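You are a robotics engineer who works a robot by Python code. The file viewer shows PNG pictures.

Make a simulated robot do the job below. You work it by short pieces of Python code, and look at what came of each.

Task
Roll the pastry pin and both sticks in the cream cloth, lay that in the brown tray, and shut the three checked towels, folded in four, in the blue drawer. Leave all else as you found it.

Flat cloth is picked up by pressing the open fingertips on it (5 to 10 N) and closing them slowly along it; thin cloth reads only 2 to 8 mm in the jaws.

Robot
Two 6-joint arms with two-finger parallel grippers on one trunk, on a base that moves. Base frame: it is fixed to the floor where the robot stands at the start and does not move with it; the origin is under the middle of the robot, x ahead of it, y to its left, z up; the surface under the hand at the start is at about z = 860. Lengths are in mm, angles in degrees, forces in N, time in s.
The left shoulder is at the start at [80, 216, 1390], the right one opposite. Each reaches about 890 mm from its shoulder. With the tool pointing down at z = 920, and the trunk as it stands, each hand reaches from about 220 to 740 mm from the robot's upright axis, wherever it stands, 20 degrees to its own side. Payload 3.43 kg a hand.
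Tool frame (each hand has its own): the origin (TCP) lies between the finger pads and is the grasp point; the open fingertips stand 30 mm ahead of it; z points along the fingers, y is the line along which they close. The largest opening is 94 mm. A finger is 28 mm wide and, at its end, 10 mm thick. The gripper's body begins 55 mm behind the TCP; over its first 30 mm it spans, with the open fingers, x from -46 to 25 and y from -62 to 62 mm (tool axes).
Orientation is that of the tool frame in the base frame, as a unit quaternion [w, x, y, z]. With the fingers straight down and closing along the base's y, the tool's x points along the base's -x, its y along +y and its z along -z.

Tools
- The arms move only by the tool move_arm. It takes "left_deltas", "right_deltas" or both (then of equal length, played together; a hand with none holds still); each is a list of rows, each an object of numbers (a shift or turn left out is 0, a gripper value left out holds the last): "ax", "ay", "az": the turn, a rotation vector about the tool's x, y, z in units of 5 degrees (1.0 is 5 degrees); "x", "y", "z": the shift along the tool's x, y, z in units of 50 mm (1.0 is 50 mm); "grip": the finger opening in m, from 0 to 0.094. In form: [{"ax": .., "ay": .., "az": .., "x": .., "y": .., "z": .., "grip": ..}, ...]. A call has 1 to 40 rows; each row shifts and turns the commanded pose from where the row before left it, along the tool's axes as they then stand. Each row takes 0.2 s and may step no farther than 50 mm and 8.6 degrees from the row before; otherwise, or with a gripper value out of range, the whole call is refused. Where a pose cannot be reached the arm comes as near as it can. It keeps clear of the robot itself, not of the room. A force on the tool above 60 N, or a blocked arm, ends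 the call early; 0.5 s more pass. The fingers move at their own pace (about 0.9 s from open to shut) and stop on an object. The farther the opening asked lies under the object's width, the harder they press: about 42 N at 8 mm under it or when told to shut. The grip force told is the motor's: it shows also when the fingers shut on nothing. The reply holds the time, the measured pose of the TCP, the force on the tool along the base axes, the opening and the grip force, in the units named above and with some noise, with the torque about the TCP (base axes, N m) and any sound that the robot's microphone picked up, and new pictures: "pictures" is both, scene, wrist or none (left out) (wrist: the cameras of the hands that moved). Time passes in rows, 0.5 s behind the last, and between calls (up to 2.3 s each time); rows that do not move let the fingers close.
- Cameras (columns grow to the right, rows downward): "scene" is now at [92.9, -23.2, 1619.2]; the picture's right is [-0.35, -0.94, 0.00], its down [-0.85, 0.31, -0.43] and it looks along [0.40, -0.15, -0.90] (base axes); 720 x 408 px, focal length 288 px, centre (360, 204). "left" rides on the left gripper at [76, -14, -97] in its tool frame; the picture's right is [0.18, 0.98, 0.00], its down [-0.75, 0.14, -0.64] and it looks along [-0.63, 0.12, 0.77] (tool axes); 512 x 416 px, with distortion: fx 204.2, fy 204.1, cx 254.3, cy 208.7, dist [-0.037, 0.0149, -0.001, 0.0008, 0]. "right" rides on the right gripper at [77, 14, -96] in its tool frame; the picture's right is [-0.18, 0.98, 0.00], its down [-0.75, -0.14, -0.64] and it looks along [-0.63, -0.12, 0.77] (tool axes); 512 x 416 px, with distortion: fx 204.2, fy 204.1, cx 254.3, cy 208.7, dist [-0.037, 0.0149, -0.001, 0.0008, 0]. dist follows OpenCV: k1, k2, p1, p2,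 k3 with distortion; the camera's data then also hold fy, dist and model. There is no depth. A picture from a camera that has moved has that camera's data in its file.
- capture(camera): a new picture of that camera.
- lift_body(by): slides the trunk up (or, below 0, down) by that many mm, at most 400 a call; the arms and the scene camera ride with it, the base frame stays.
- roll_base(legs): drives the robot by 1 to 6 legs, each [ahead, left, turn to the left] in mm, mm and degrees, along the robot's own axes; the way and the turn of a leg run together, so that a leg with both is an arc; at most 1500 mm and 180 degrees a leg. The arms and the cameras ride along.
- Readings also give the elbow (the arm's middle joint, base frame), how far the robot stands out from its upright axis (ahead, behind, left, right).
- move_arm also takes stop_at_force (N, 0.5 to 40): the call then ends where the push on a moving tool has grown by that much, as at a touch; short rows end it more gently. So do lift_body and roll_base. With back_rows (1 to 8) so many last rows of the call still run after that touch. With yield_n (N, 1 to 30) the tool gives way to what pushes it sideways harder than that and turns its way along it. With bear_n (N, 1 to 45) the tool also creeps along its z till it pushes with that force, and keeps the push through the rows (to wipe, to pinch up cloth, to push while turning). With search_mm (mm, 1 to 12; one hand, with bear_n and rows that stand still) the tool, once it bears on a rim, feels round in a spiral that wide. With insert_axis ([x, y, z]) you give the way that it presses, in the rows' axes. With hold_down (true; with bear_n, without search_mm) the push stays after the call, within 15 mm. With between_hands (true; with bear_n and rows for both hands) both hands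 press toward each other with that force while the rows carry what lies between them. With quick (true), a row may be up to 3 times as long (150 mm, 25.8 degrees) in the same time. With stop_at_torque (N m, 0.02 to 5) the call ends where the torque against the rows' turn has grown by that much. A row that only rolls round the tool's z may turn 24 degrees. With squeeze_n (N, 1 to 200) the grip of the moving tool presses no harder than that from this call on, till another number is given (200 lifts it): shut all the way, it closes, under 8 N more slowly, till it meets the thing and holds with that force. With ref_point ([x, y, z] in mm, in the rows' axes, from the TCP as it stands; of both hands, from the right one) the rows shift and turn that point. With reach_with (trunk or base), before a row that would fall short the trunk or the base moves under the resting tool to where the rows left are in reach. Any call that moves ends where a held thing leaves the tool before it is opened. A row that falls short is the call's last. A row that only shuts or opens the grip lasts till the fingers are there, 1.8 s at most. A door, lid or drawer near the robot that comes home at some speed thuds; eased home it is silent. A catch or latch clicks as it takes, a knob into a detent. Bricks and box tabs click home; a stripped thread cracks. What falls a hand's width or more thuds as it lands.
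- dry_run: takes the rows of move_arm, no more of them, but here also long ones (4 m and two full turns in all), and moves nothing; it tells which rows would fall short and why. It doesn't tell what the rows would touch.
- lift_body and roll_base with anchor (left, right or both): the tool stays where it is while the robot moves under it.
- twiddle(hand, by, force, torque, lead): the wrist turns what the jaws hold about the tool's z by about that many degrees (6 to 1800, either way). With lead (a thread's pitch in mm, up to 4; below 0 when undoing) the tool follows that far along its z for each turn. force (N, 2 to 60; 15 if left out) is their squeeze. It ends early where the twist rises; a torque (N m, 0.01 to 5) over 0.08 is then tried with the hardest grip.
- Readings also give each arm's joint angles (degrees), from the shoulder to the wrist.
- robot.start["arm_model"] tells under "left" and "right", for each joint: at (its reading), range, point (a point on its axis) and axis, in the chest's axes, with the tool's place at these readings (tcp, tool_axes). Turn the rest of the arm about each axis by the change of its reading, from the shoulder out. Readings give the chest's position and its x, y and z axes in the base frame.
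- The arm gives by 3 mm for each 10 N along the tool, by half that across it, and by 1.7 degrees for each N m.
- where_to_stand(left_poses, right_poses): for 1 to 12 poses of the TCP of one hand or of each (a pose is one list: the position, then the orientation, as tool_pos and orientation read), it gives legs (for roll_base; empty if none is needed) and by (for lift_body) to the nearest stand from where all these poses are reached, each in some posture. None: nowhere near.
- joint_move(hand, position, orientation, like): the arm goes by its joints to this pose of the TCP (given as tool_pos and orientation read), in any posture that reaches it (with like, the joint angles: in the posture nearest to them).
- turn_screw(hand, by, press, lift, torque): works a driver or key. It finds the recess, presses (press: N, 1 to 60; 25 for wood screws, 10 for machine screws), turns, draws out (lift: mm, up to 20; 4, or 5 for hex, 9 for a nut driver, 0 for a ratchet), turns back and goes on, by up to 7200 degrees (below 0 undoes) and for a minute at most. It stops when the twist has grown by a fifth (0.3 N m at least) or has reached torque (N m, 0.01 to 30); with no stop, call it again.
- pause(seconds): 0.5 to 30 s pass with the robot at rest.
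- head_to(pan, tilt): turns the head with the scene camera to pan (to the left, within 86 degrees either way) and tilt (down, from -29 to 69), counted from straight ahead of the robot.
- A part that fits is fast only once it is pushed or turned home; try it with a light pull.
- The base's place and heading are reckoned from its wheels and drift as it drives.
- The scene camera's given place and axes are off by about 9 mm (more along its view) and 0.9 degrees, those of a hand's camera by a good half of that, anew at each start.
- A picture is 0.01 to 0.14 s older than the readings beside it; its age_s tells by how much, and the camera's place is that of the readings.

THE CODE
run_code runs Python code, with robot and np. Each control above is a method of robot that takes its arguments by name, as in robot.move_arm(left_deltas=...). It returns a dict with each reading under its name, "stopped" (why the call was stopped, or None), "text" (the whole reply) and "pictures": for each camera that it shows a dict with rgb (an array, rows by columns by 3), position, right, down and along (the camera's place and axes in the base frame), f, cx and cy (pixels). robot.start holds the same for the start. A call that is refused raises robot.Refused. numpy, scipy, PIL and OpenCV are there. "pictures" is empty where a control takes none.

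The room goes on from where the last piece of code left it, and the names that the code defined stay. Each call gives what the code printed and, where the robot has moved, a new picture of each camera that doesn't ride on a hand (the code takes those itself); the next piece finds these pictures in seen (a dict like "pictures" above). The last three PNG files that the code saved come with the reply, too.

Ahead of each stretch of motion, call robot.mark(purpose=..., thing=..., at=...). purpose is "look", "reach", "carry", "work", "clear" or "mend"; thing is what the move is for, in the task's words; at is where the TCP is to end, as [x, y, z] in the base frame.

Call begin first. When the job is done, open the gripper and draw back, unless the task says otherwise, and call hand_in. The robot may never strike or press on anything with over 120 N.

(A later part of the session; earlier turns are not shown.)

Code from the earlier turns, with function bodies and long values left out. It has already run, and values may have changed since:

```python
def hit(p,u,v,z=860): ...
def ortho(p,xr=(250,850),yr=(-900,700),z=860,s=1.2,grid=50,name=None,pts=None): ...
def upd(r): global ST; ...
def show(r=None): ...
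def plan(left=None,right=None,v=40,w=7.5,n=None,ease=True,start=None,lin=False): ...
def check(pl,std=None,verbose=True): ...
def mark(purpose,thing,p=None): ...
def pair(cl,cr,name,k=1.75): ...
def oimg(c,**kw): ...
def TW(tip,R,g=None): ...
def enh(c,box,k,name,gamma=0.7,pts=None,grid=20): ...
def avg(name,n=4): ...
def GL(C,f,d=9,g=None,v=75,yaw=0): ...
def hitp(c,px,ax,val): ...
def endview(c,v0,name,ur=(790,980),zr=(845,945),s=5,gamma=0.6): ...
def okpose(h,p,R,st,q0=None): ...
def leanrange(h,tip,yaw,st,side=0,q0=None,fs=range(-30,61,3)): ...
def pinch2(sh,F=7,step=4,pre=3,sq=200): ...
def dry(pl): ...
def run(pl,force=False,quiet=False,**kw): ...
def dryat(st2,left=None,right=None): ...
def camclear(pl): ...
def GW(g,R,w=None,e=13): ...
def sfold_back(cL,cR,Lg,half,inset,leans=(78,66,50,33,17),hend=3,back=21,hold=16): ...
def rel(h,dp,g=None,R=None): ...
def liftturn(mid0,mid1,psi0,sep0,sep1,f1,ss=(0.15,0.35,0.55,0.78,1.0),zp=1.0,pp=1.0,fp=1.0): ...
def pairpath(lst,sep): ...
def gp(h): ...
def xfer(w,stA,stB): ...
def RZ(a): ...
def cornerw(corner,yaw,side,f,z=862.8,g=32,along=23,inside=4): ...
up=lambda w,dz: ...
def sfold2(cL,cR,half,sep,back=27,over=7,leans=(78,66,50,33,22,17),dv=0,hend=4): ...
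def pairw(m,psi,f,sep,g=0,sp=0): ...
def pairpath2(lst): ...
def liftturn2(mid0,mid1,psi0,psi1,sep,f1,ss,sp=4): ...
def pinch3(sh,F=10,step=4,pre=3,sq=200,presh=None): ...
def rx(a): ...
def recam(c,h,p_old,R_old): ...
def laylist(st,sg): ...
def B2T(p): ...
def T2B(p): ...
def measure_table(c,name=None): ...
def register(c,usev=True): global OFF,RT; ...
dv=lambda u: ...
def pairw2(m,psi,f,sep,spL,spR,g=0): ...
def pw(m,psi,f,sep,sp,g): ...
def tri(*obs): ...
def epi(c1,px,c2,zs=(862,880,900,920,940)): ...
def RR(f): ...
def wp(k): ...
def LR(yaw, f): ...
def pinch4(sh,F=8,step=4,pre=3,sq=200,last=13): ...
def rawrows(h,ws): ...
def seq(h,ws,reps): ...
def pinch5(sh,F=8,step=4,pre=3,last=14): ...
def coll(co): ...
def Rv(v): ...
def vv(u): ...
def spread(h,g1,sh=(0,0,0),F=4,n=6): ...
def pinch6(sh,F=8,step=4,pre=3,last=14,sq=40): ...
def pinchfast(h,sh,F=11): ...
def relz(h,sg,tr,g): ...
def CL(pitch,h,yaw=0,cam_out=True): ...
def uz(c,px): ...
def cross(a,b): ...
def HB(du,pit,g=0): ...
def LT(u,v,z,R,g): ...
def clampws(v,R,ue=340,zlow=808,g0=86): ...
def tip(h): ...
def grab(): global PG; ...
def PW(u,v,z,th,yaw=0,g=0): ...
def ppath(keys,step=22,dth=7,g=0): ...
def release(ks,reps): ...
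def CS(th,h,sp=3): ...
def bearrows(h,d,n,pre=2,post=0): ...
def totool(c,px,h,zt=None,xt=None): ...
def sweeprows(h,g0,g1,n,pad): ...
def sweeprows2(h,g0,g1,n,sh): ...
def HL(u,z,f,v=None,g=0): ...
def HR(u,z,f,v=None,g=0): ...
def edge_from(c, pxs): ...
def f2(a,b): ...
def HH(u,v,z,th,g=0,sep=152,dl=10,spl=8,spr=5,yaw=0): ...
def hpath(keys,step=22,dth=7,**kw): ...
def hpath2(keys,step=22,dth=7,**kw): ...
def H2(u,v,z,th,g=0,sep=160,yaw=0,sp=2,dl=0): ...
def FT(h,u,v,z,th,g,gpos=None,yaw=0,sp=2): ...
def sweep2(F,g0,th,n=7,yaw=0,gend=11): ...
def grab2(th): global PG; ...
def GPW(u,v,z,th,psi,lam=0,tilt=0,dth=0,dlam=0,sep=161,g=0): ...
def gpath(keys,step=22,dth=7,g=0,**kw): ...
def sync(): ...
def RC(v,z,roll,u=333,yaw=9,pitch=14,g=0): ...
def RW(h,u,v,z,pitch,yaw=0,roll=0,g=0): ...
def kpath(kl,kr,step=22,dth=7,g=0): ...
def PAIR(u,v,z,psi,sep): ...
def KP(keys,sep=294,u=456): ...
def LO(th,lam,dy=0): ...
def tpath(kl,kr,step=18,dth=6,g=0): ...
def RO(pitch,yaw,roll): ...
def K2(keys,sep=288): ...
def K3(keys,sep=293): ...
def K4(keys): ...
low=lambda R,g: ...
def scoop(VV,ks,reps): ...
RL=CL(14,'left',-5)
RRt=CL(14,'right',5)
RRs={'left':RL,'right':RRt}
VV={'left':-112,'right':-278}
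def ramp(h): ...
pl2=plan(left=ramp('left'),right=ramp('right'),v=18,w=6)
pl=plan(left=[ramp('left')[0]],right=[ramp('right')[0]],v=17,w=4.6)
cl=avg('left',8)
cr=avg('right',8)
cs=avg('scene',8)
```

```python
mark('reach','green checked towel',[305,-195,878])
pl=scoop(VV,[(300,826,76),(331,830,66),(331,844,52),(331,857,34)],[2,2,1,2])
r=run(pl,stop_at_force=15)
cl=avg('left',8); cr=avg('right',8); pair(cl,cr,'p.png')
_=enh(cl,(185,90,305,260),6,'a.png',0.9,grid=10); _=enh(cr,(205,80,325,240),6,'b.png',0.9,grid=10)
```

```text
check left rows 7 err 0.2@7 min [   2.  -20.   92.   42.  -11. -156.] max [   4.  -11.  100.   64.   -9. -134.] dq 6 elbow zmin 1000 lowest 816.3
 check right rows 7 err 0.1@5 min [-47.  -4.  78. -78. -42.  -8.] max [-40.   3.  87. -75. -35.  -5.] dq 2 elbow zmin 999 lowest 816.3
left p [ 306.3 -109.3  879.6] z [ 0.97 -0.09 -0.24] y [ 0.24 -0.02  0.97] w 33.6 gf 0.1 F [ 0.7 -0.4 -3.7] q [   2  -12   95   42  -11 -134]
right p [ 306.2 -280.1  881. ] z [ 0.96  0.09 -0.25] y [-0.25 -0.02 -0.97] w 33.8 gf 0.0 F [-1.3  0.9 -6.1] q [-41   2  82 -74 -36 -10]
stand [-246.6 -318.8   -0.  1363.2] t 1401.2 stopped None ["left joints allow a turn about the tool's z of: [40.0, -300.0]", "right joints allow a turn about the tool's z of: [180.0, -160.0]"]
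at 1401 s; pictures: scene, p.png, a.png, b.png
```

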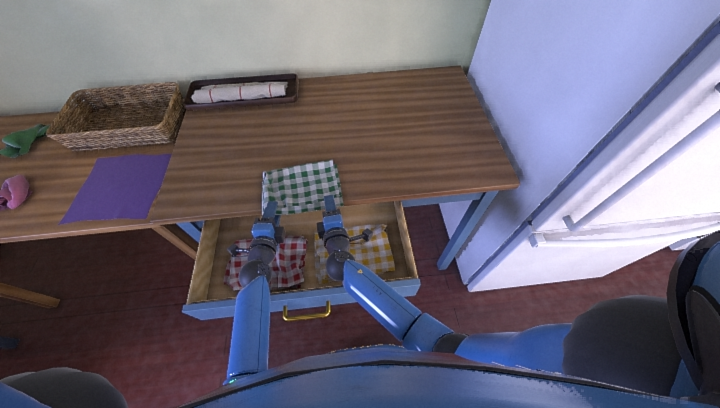

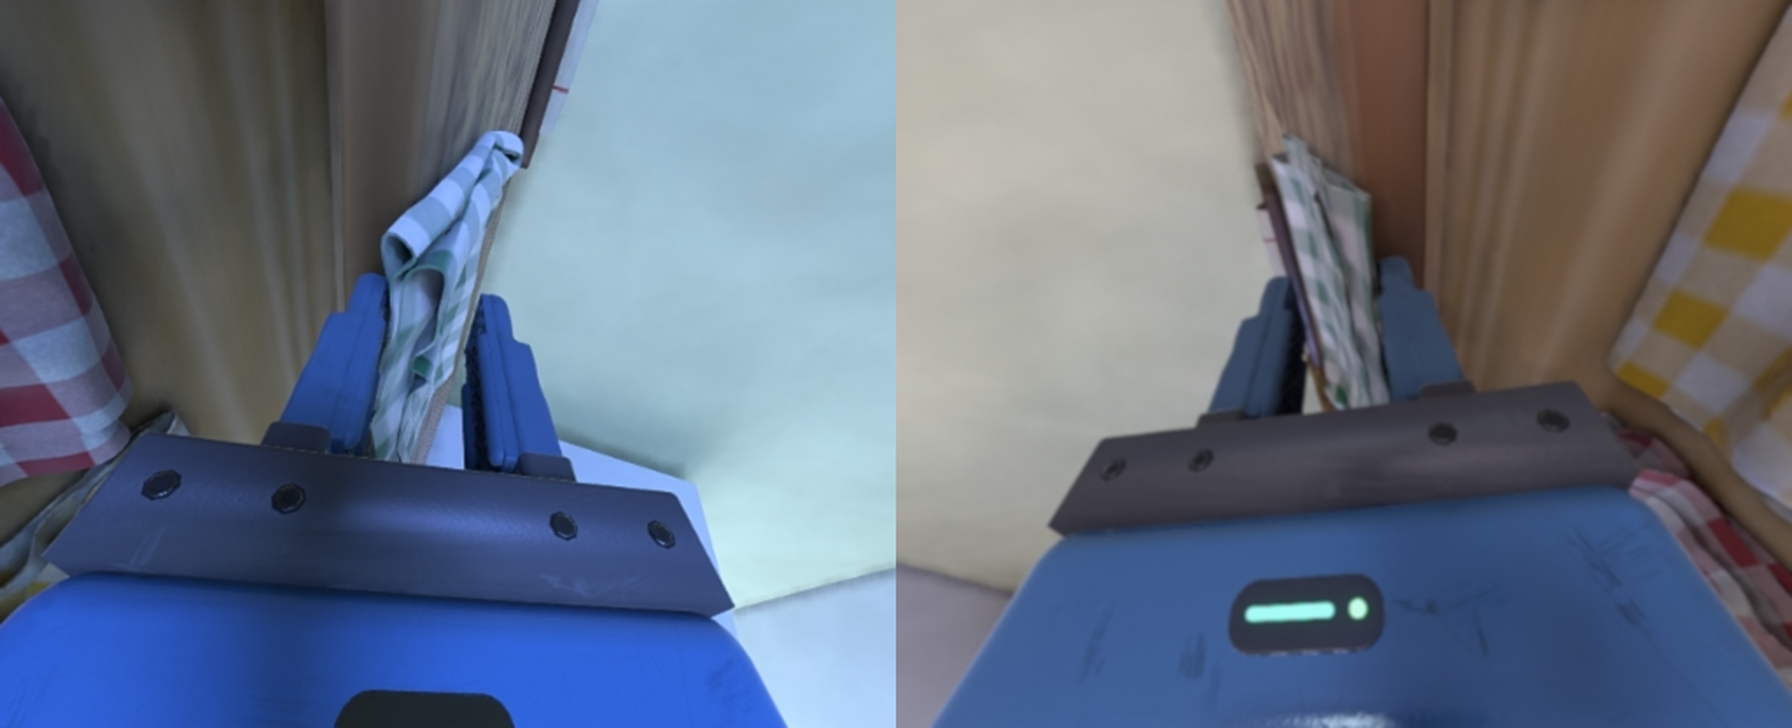

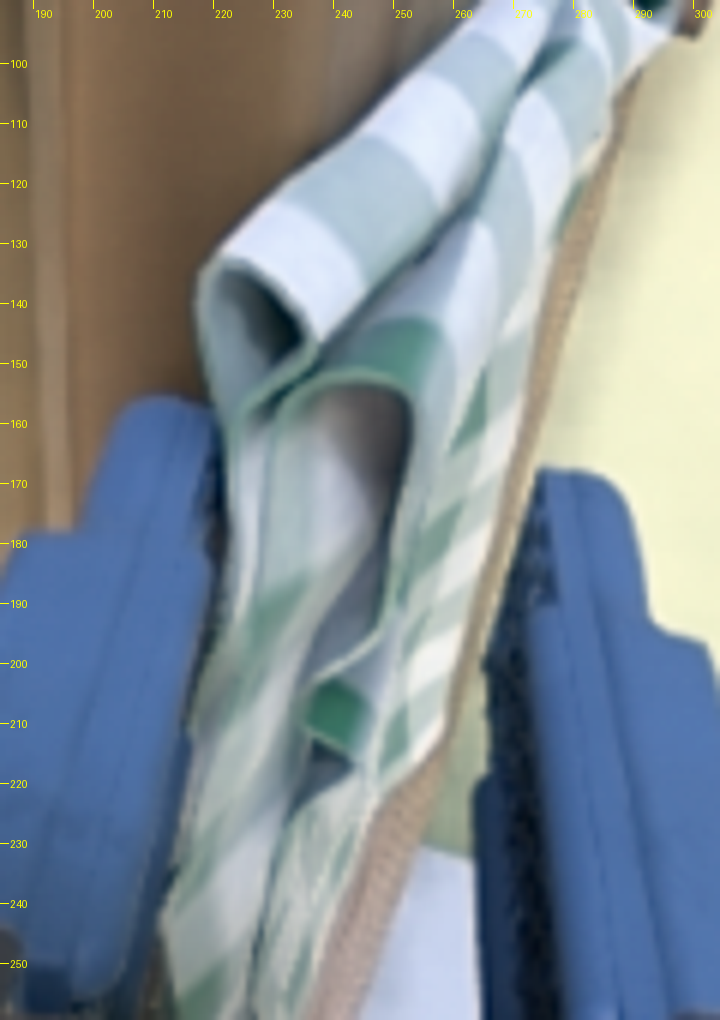

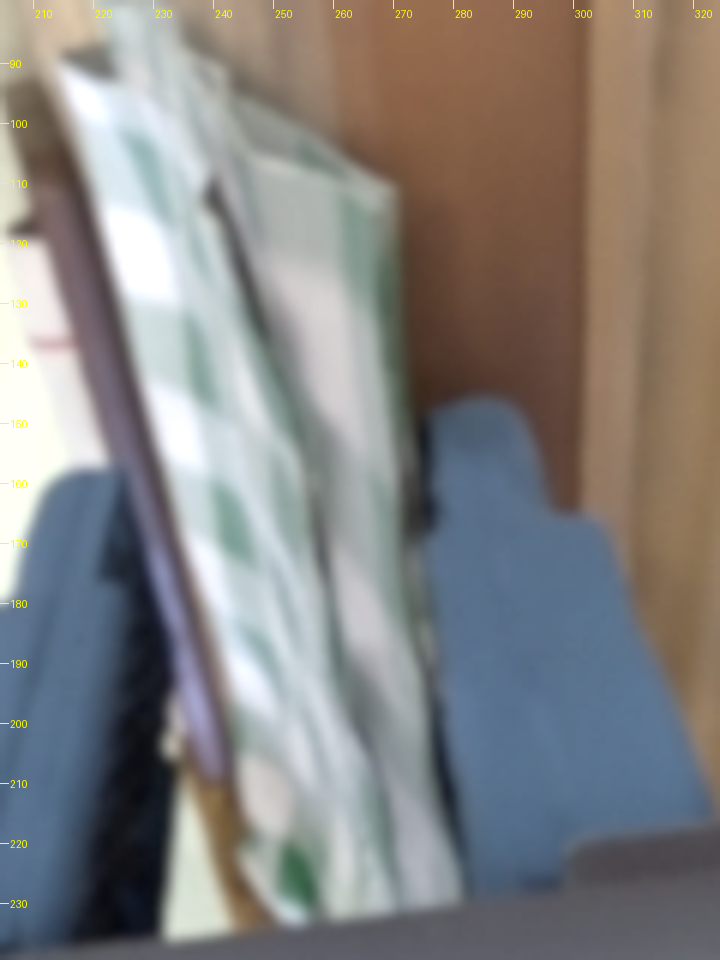

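```python
print(tri((cl,(240,208)),(cs,(284.5,205.5))))
print('corner',tri((cl,(222,133)),(cs,(263,215))), tri((cr,(270.5,110.5)),(cs,(342.7,206))))
print('top right corner',tri((cr,(239,110)),(cs,(339.5,196.5))))
for c,px in ((cl,(250,155)),(cl,(251,175)),(cl,(248,194)),(cl,(232,155)),(cl,(228,175)),(cl,(223,175)),(cl,(237,148))):
    print(px,[hitp(c,px,0,u).round().tolist() for u in (320,330,340)])
cs2=avg('scene',10); _=enh(cs2,(250,180,360,240),10,'c.png',0.9,grid=10); _=enh(cs,(250,180,360,240),10,'d.png',0.9,grid=10)
from itertools import product
for h in ('left','right'): print(h,tip(h))
```

```text
(array([ 338.7, -142.6,  872.3]), [1.3, 1.3])
corner (array([321.7, -76.1, 859.5]), [1.3, 1.3]) (array([ 326.2, -317. ,  857.7]), [2.1, 2.1])
top right corner (array([ 353.5, -311.4,  871.2]), [3.1, 3.1])
(250, 155) [[320.0, -84.0, 876.0], [330.0, -90.0, 874.0], [340.0, -96.0, 872.0]]
(251, 175) [[320.0, -97.0, 878.0], [330.0, -104.0, 877.0], [340.0, -111.0, 875.0]]
(248, 194) [[320.0, -111.0, 879.0], [330.0, -120.0, 877.0], [340.0, -128.0, 875.0]]
(232, 155) [[320.0, -87.0, 866.0], [330.0, -94.0, 863.0], [340.0, -100.0, 860.0]]
(228, 175) [[320.0, -101.0, 865.0], [330.0, -109.0, 861.0], [340.0, -117.0, 858.0]]
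(223, 175) [[320.0, -102.0, 861.0], [330.0, -110.0, 858.0], [340.0, -118.0, 855.0]]
(237, 148) [[320.0, -82.0, 868.0], [330.0, -88.0, 865.0], [340.0, -94.0, 863.0]]
left [ 335.29777562 -111.952387    872.30498531]
right [ 335.08722714 -277.40827048  873.54535273]
at 1401 s; pictures: c.png, d.png
```

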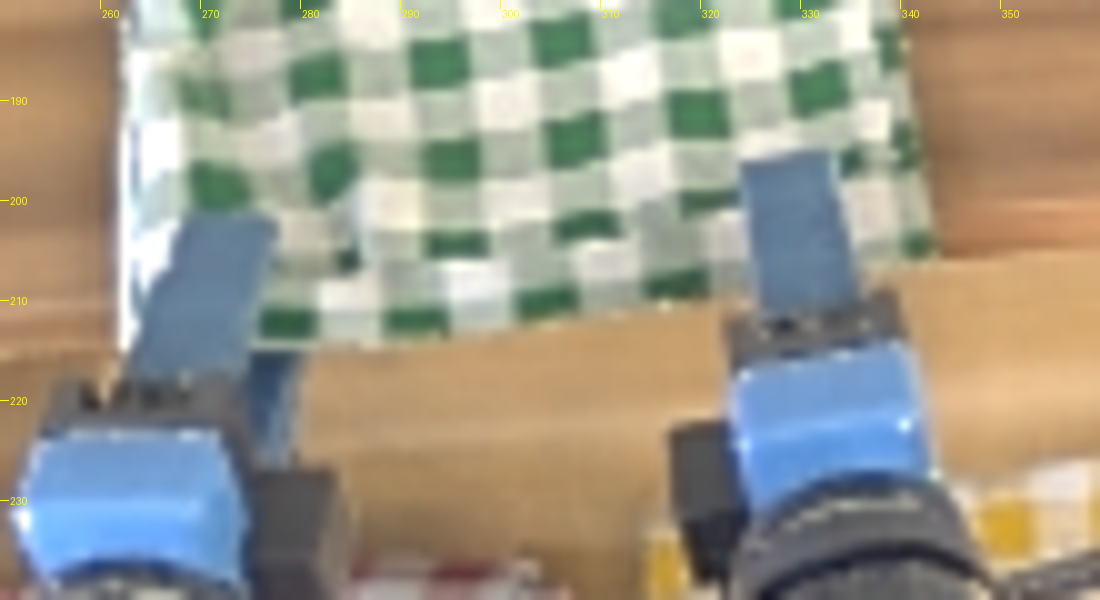

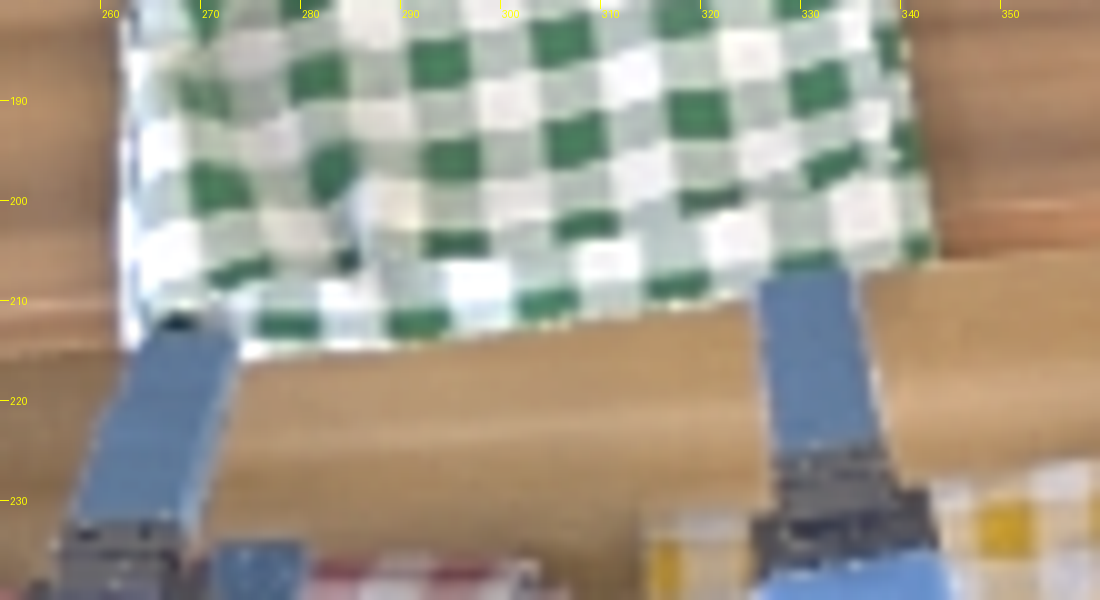

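```python
def lw(h,u,z,g): return LT(u,VV[h]+(1 if h=='left' else -1)*(334-u)*0.085,z,RRs[h],g)
L=[lw('left',321,853,31),lw('left',318,838,30),lw('left',325,838,30),lw('left',331,838,30)]
Rw=[lw('right',332.5,864,27),lw('right',334,869.5,20),lw('right',337,872.5,16),lw('right',341,873,16)]
reps=[1,1,1,1]
r=run({'left':seq('left',L,reps),'right':seq('right',Rw,reps)},stop_at_force=10)
cl=avg('left',8); cr=avg('right',8); pair(cl,cr,'p.png')
_=enh(cl,(185,90,305,260),6,'a.png',0.9,grid=10); _=enh(cr,(205,80,325,240),6,'b.png',0.9,grid=10)
```

```text
check left rows 4 err 0.2@1 min [   2.  -13.   91.   43.  -11. -153.] max [   3.  -11.   96.   62.   -8. -134.] dq 15 elbow zmin 1000 lowest 813.0
 check right rows 4 err 0.0@4 min [-41.   2.  82. -74. -36. -11.] max [-40.   3.  82. -73. -36. -10.] dq 1 elbow zmin 1003 lowest 834.6
left p [ 305.5 -110.   861.1] z [ 0.97 -0.08 -0.24] y [ 0.24 -0.02  0.97] w 29.8 gf 0.1 F [-1.6  2.1 -1. ] q [   2  -11   91   55   -8 -146]
right p [ 313.6 -279.7  887.7] z [ 0.97  0.08 -0.24] y [-0.24 -0.02 -0.97] w 15.8 gf 0.0 F [-2.8 -1.  -5.7] q [-40   3  82 -73 -36 -11]
stand [-246.8 -318.8   -0.  1363.2] t 1403.4 stopped None ["left joints allow a turn about the tool's z of: [30.0, -320.0]", "right joints allow a turn about the tool's z of: [180.0, -160.0]"]
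at 1403 s; pictures: scene, p.png, a.png, b.png
```

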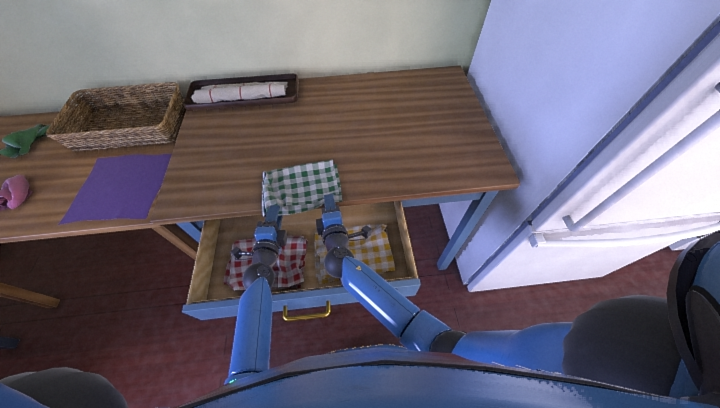

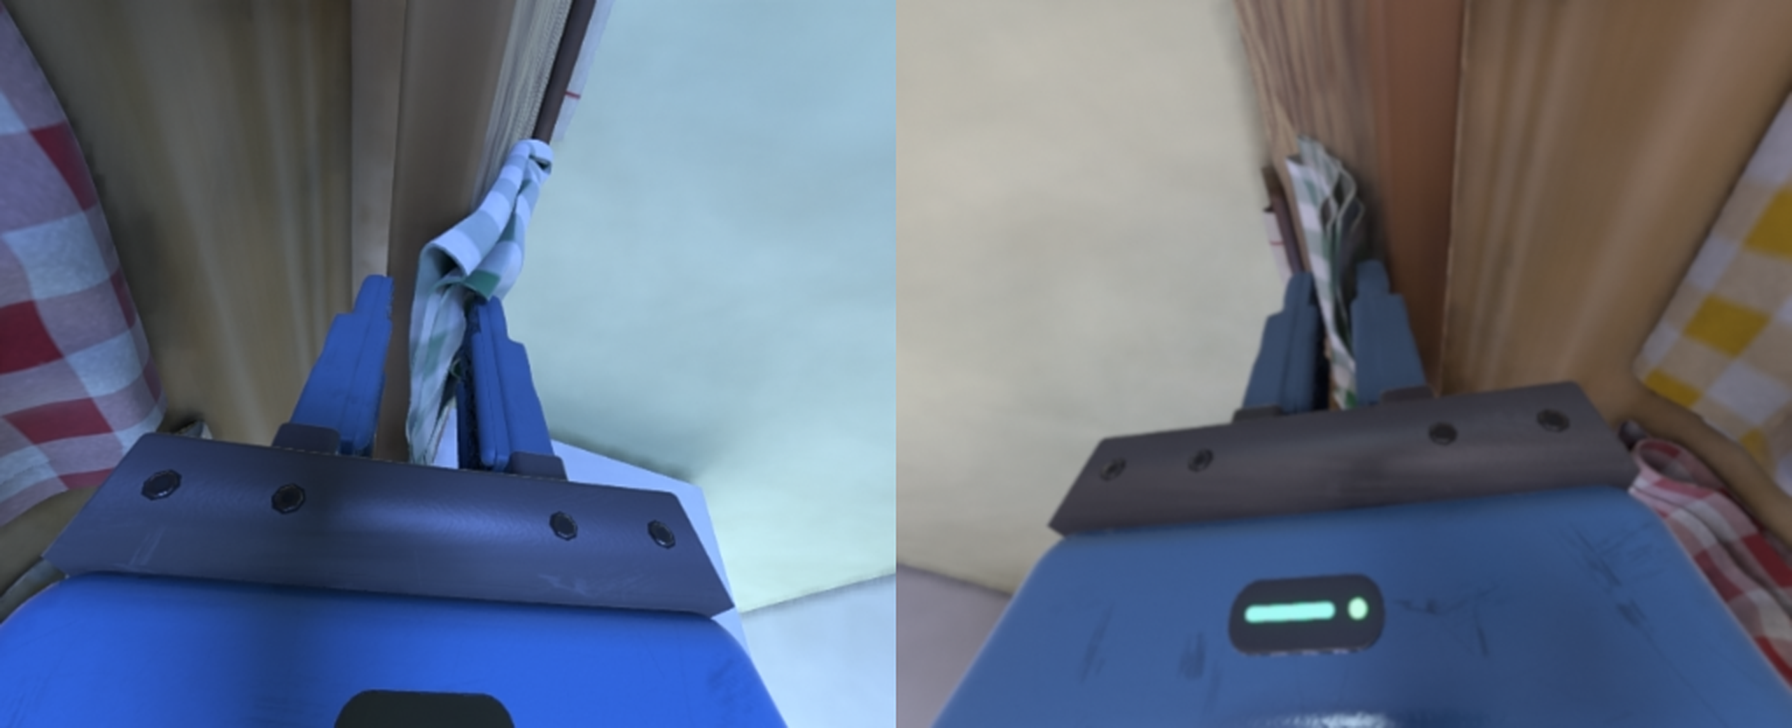

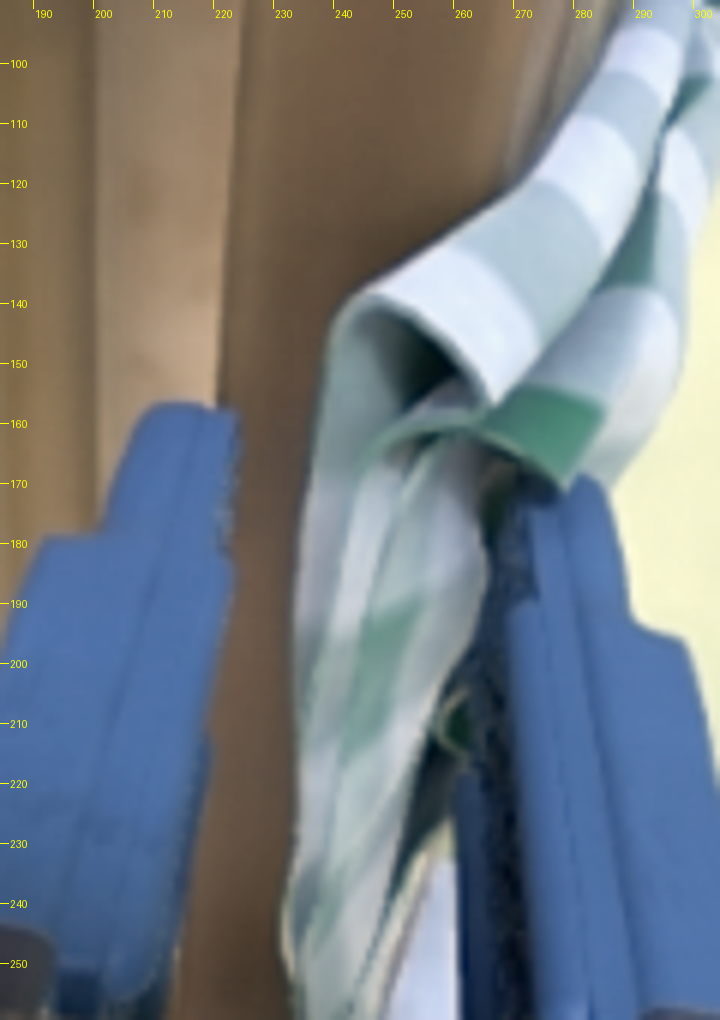

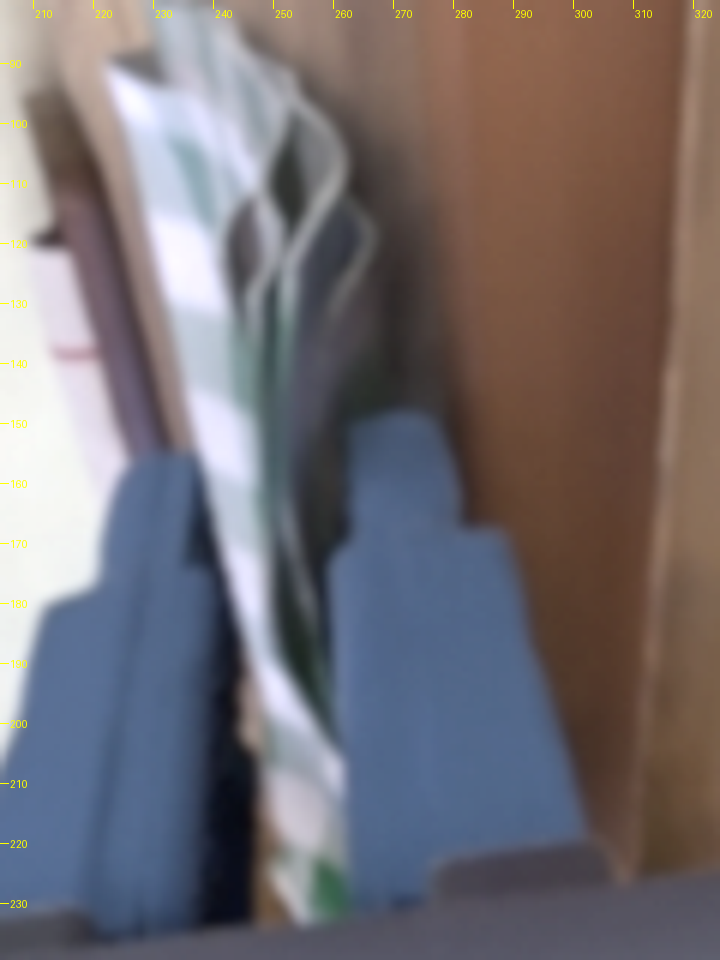

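```python
cs3=avg('scene',14); _=enh(cs3,(250,180,360,240),10,'c.png',0.9,grid=10)
cr=avg('right',16); _=enh(cr,(215,85,295,235),7,'b.png',0.6,grid=10)
for px in ((253,128),(259,132),(247,135),(251,165),(257,187),(266,120),(261,107)):
    print(px,[hitp(cr,px,0,u).round().tolist() for u in (320,330,340,350)])
```

```text
(253, 128) [[320.0, -317.0, 879.0], [330.0, -313.0, 877.0], [340.0, -309.0, 876.0], [350.0, -305.0, 874.0]]
(259, 132) [[320.0, -315.0, 876.0], [330.0, -310.0, 874.0], [340.0, -306.0, 872.0], [350.0, -301.0, 870.0]]
(247, 135) [[320.0, -315.0, 883.0], [330.0, -310.0, 881.0], [340.0, -306.0, 880.0], [350.0, -301.0, 879.0]]
(251, 165) [[320.0, -297.0, 884.0], [330.0, -290.0, 883.0], [340.0, -284.0, 881.0], [350.0, -278.0, 880.0]]
(257, 187) [[320.0, -280.0, 883.0], [330.0, -272.0, 881.0], [340.0, -264.0, 880.0], [350.0, -256.0, 878.0]]
(266, 120) [[320.0, -320.0, 872.0], [330.0, -316.0, 869.0], [340.0, -312.0, 867.0], [350.0, -308.0, 864.0]]
(261, 107) [[320.0, -326.0, 874.0], [330.0, -323.0, 871.0], [340.0, -320.0, 869.0], [350.0, -316.0, 867.0]]
at 1403 s; pictures: c.png, b.png
```

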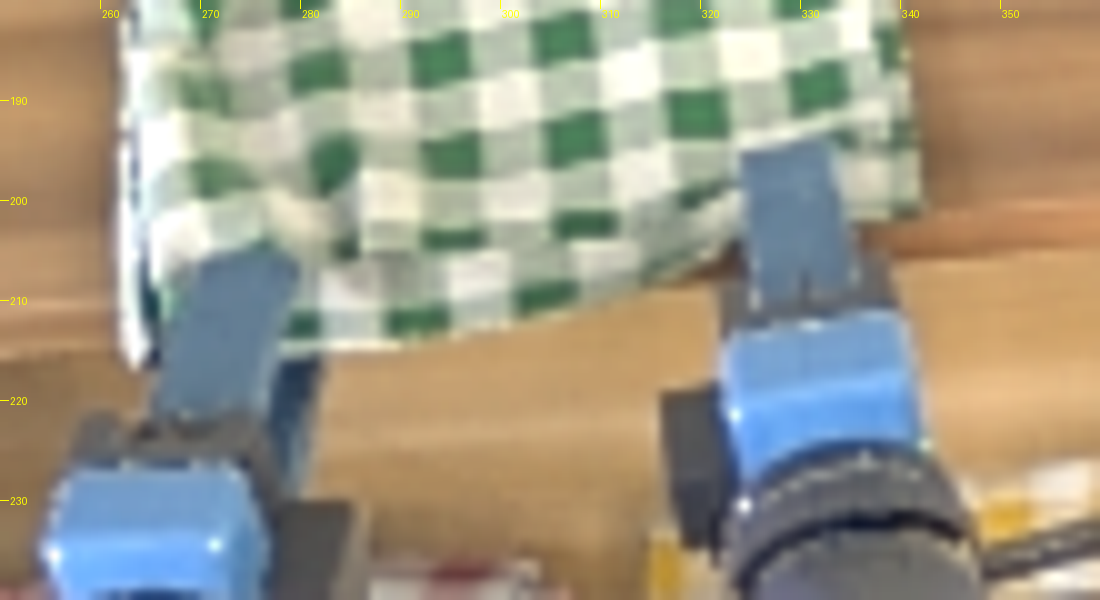

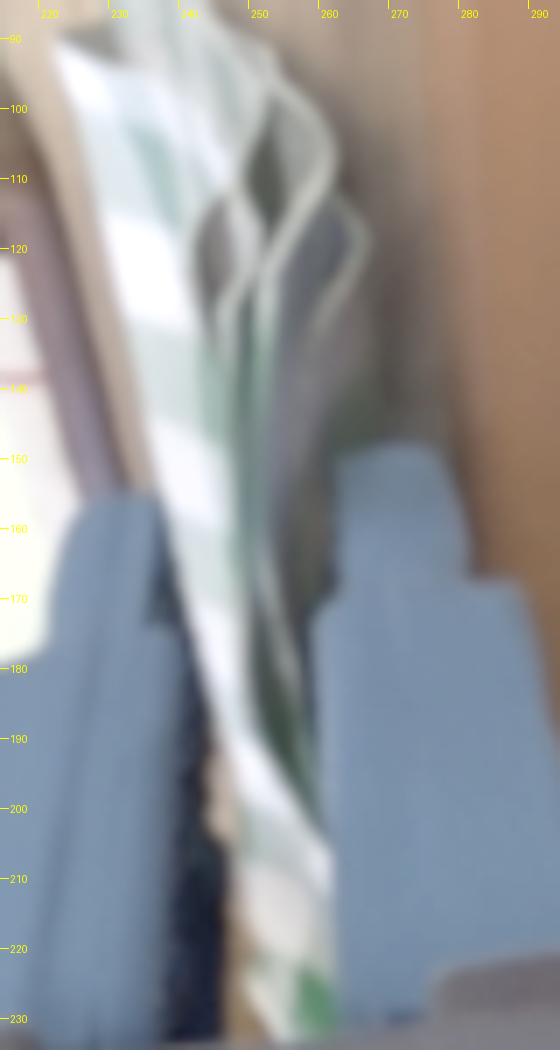

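```python
vl=VV['left']; vr=VV['right']
L=[lw('left',331.5,849,21),lw('left',332.5,859,13),lw('left',334,867,7),lw('left',336,871,7),lw('left',340,872.5,7)]
Rw=[lw('right',341,873,16),lw('right',341,873,16),lw('right',341,873,16),lw('right',341,873,12),lw('right',341,873,8)]
reps=[1,1,1,1,1]
r=run({'left':seq('left',L,reps),'right':seq('right',Rw,reps)},stop_at_force=12,quiet=True)
if r['stopped'] is None:
    L=[TW([340.5,vl-0.5,874.5],RL,0)]*2; Rw=[TW([341.5,vr+0.5,875],RRt,0)]*2
    r=run({'left':seq('left',L,[1,3]),'right':seq('right',Rw,[1,3])},squeeze_n=200,quiet=True)
show()
cl=avg('left',8); cr=avg('right',8); pair(cl,cr,'p.png')
_=enh(cl,(185,90,305,260),6,'a.png',0.8,grid=10); _=enh(cr,(205,80,325,240),6,'b.png',0.7,grid=10)
```

```text
left p [ 311.2 -109.9  881.7] z [ 0.96 -0.09 -0.25] y [ 0.25 -0.02  0.97] w 3.8 gf 41.8 F [ 0.4 -0.8 -1. ] q [   2  -11   95   39  -11 -130]
right p [ 312.9 -280.5  881.9] z [ 0.97  0.09 -0.24] y [-0.24 -0.02 -0.97] w 3.4 gf 33.3 F [-1.7 -0.6 -5.5] q [-40   3  81 -75 -35  -9]
stand [-246.7 -318.7   -0.  1363.2] t 1406.1 stopped None ["left joints allow a turn about the tool's z of: [40.0, -300.0]", "right joints allow a turn about the tool's z of: [180.0, -160.0]"]
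at 1406 s; pictures: scene, p.png, a.png, b.png
```

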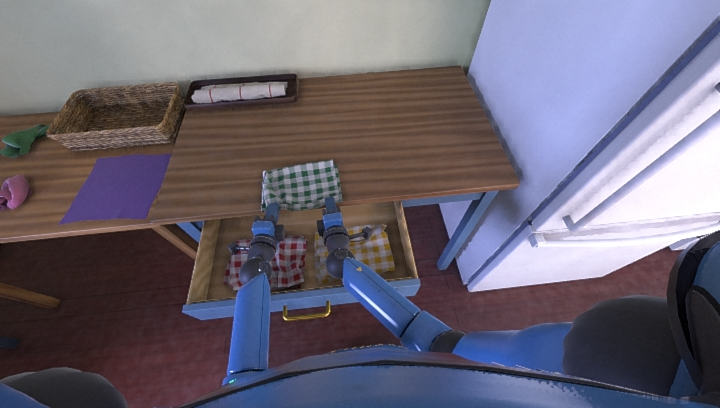

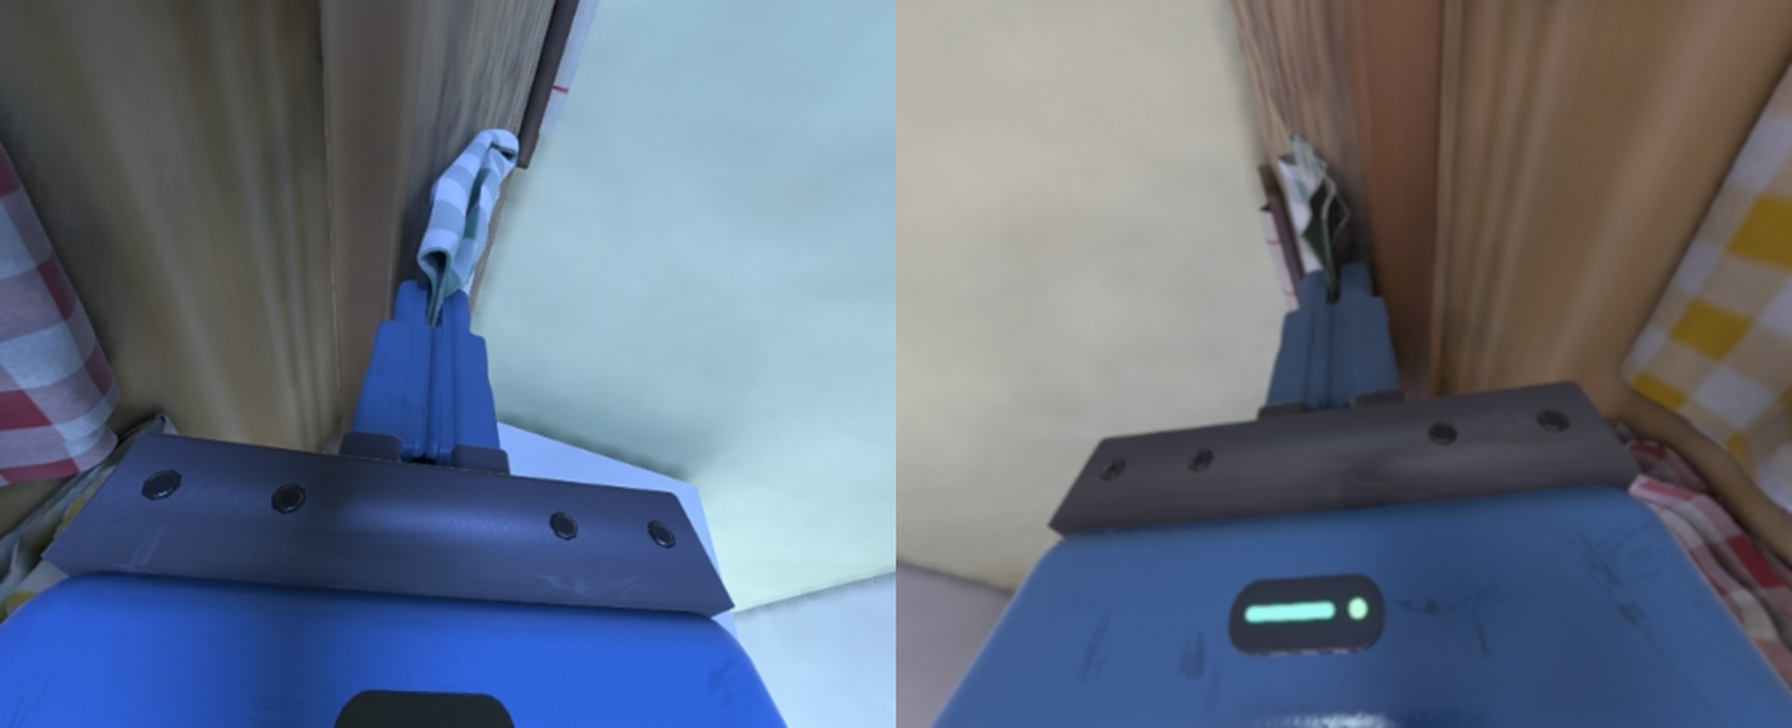

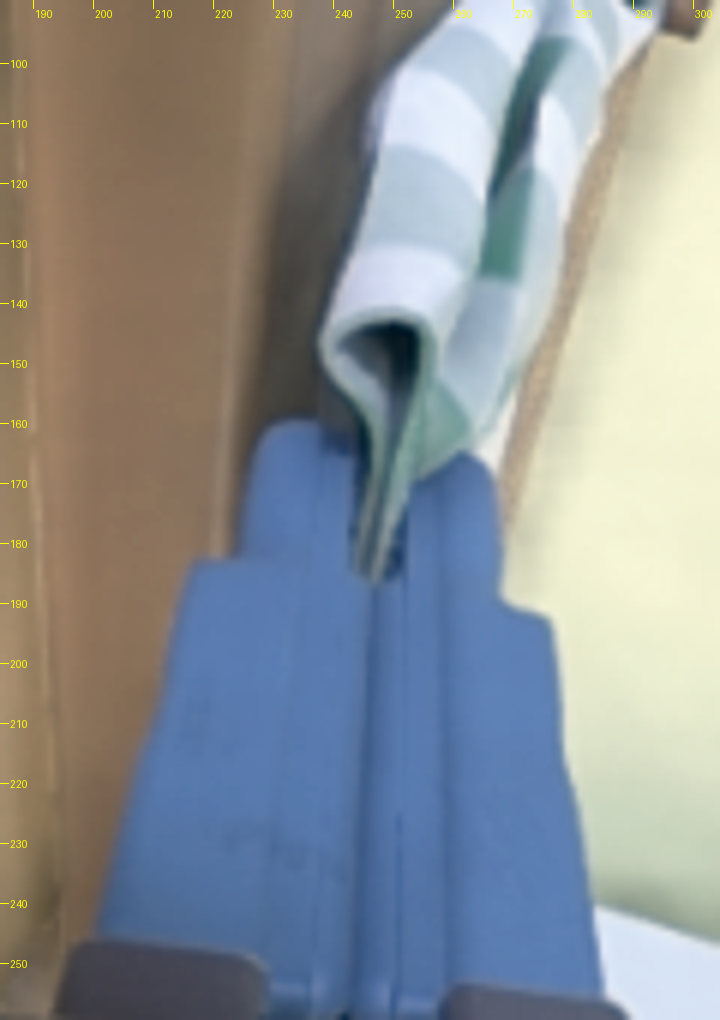

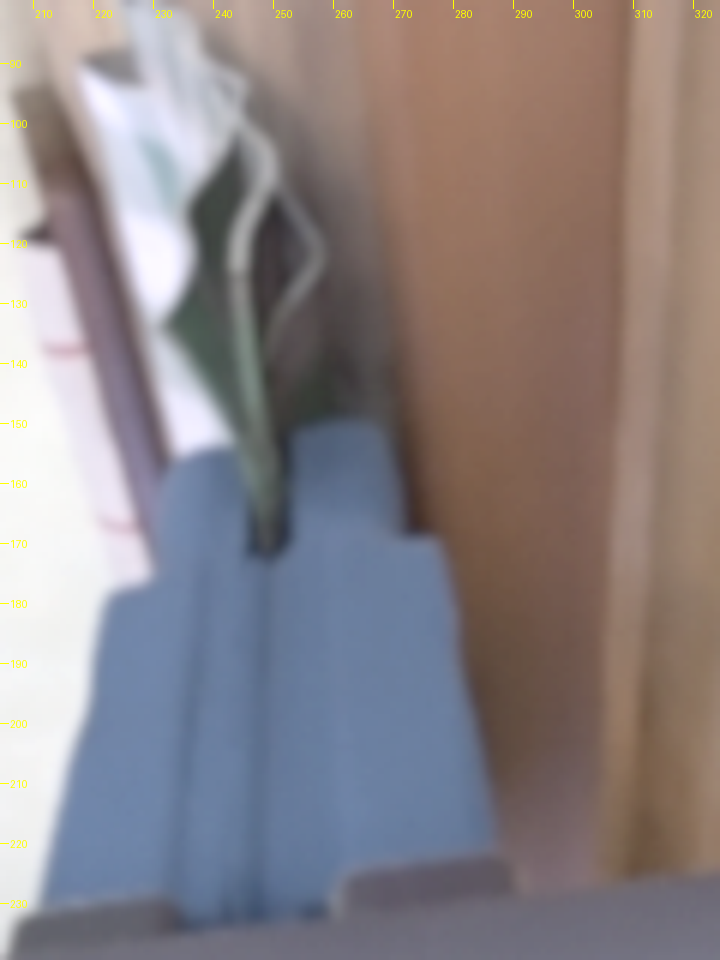

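```python
mark('carry','green checked towel',[312,-195,1018])
upd(robot.lift_body(by=136)); sync(); show()
cl=avg('left',5); cr=avg('right',5); pair(cl,cr,'p.png')
cs=avg('scene',8); _=enh(cs,(230,130,380,280),6,'c.png',0.9)
```

```text
left p [ 311.6 -110.2 1017.1] z [ 0.96 -0.09 -0.25] y [ 0.25 -0.02  0.97] w 3.8 gf 42.1 F [ 2.4  2.9 -1.6] q [   2  -11   96   38  -12 -129]
right p [ 313.1 -280.7 1018. ] z [ 0.97  0.09 -0.24] y [-0.24 -0.02 -0.97] w 3.4 gf 33.4 F [-2.2  1.5 -6.5] q [-40   3  81 -74 -35 -10]
stand [-246.6 -318.8   -0.  1496.5] t 1408.3 stopped None []
at 1409 s; pictures: scene, p.png, c.png
```

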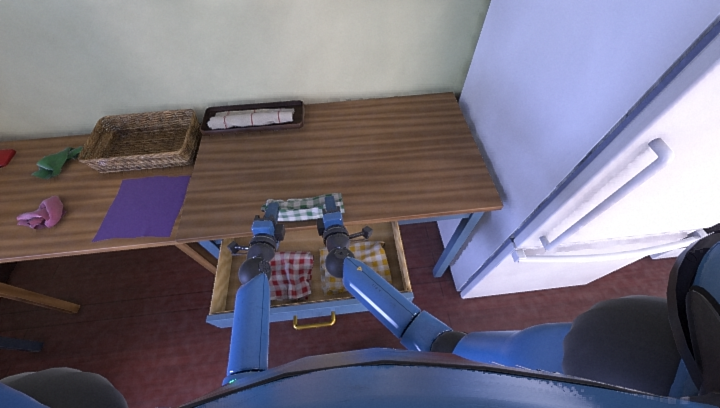

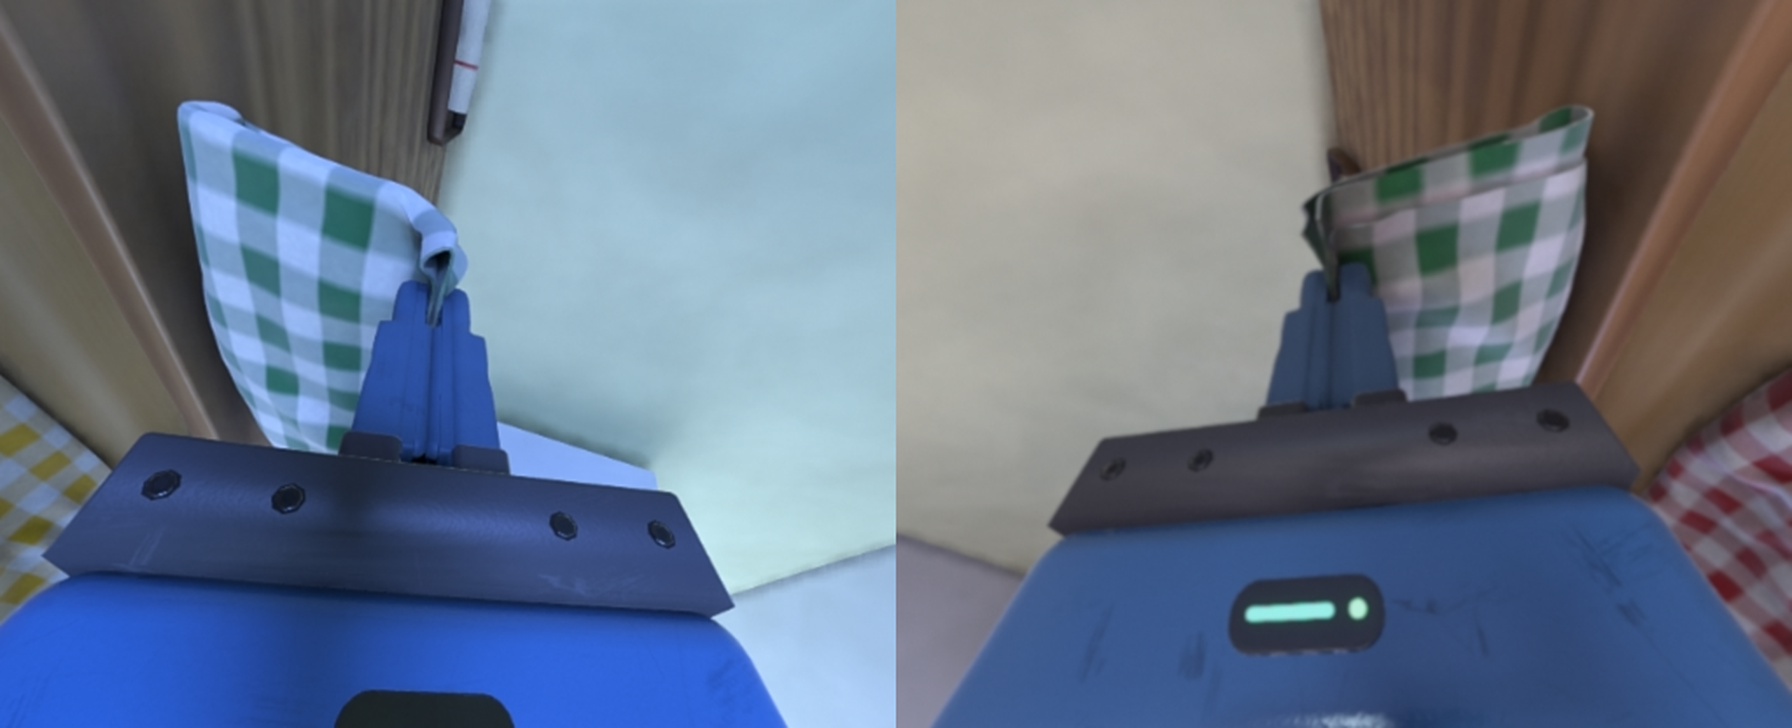

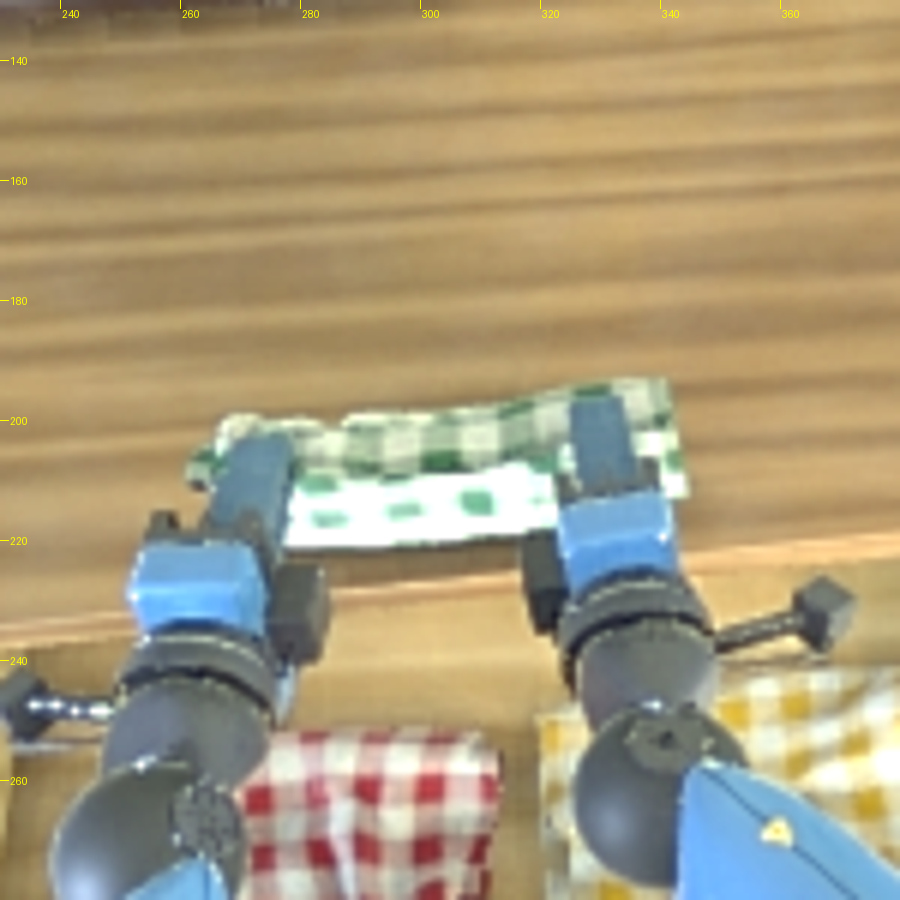

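```python
cl=avg('left',16); cr=avg('right',16)
_=enh(cl,(200,95,290,200),9,'a.png',0.8,grid=10); _=enh(cr,(210,85,300,190),9,'b.png',0.6,grid=10)
cs=avg('scene',16); _=enh(cs,(255,185,350,230),14,'c.png',1.1,grid=10)
```

```text
at 1409 s; pictures: a.png, b.png, c.png
```

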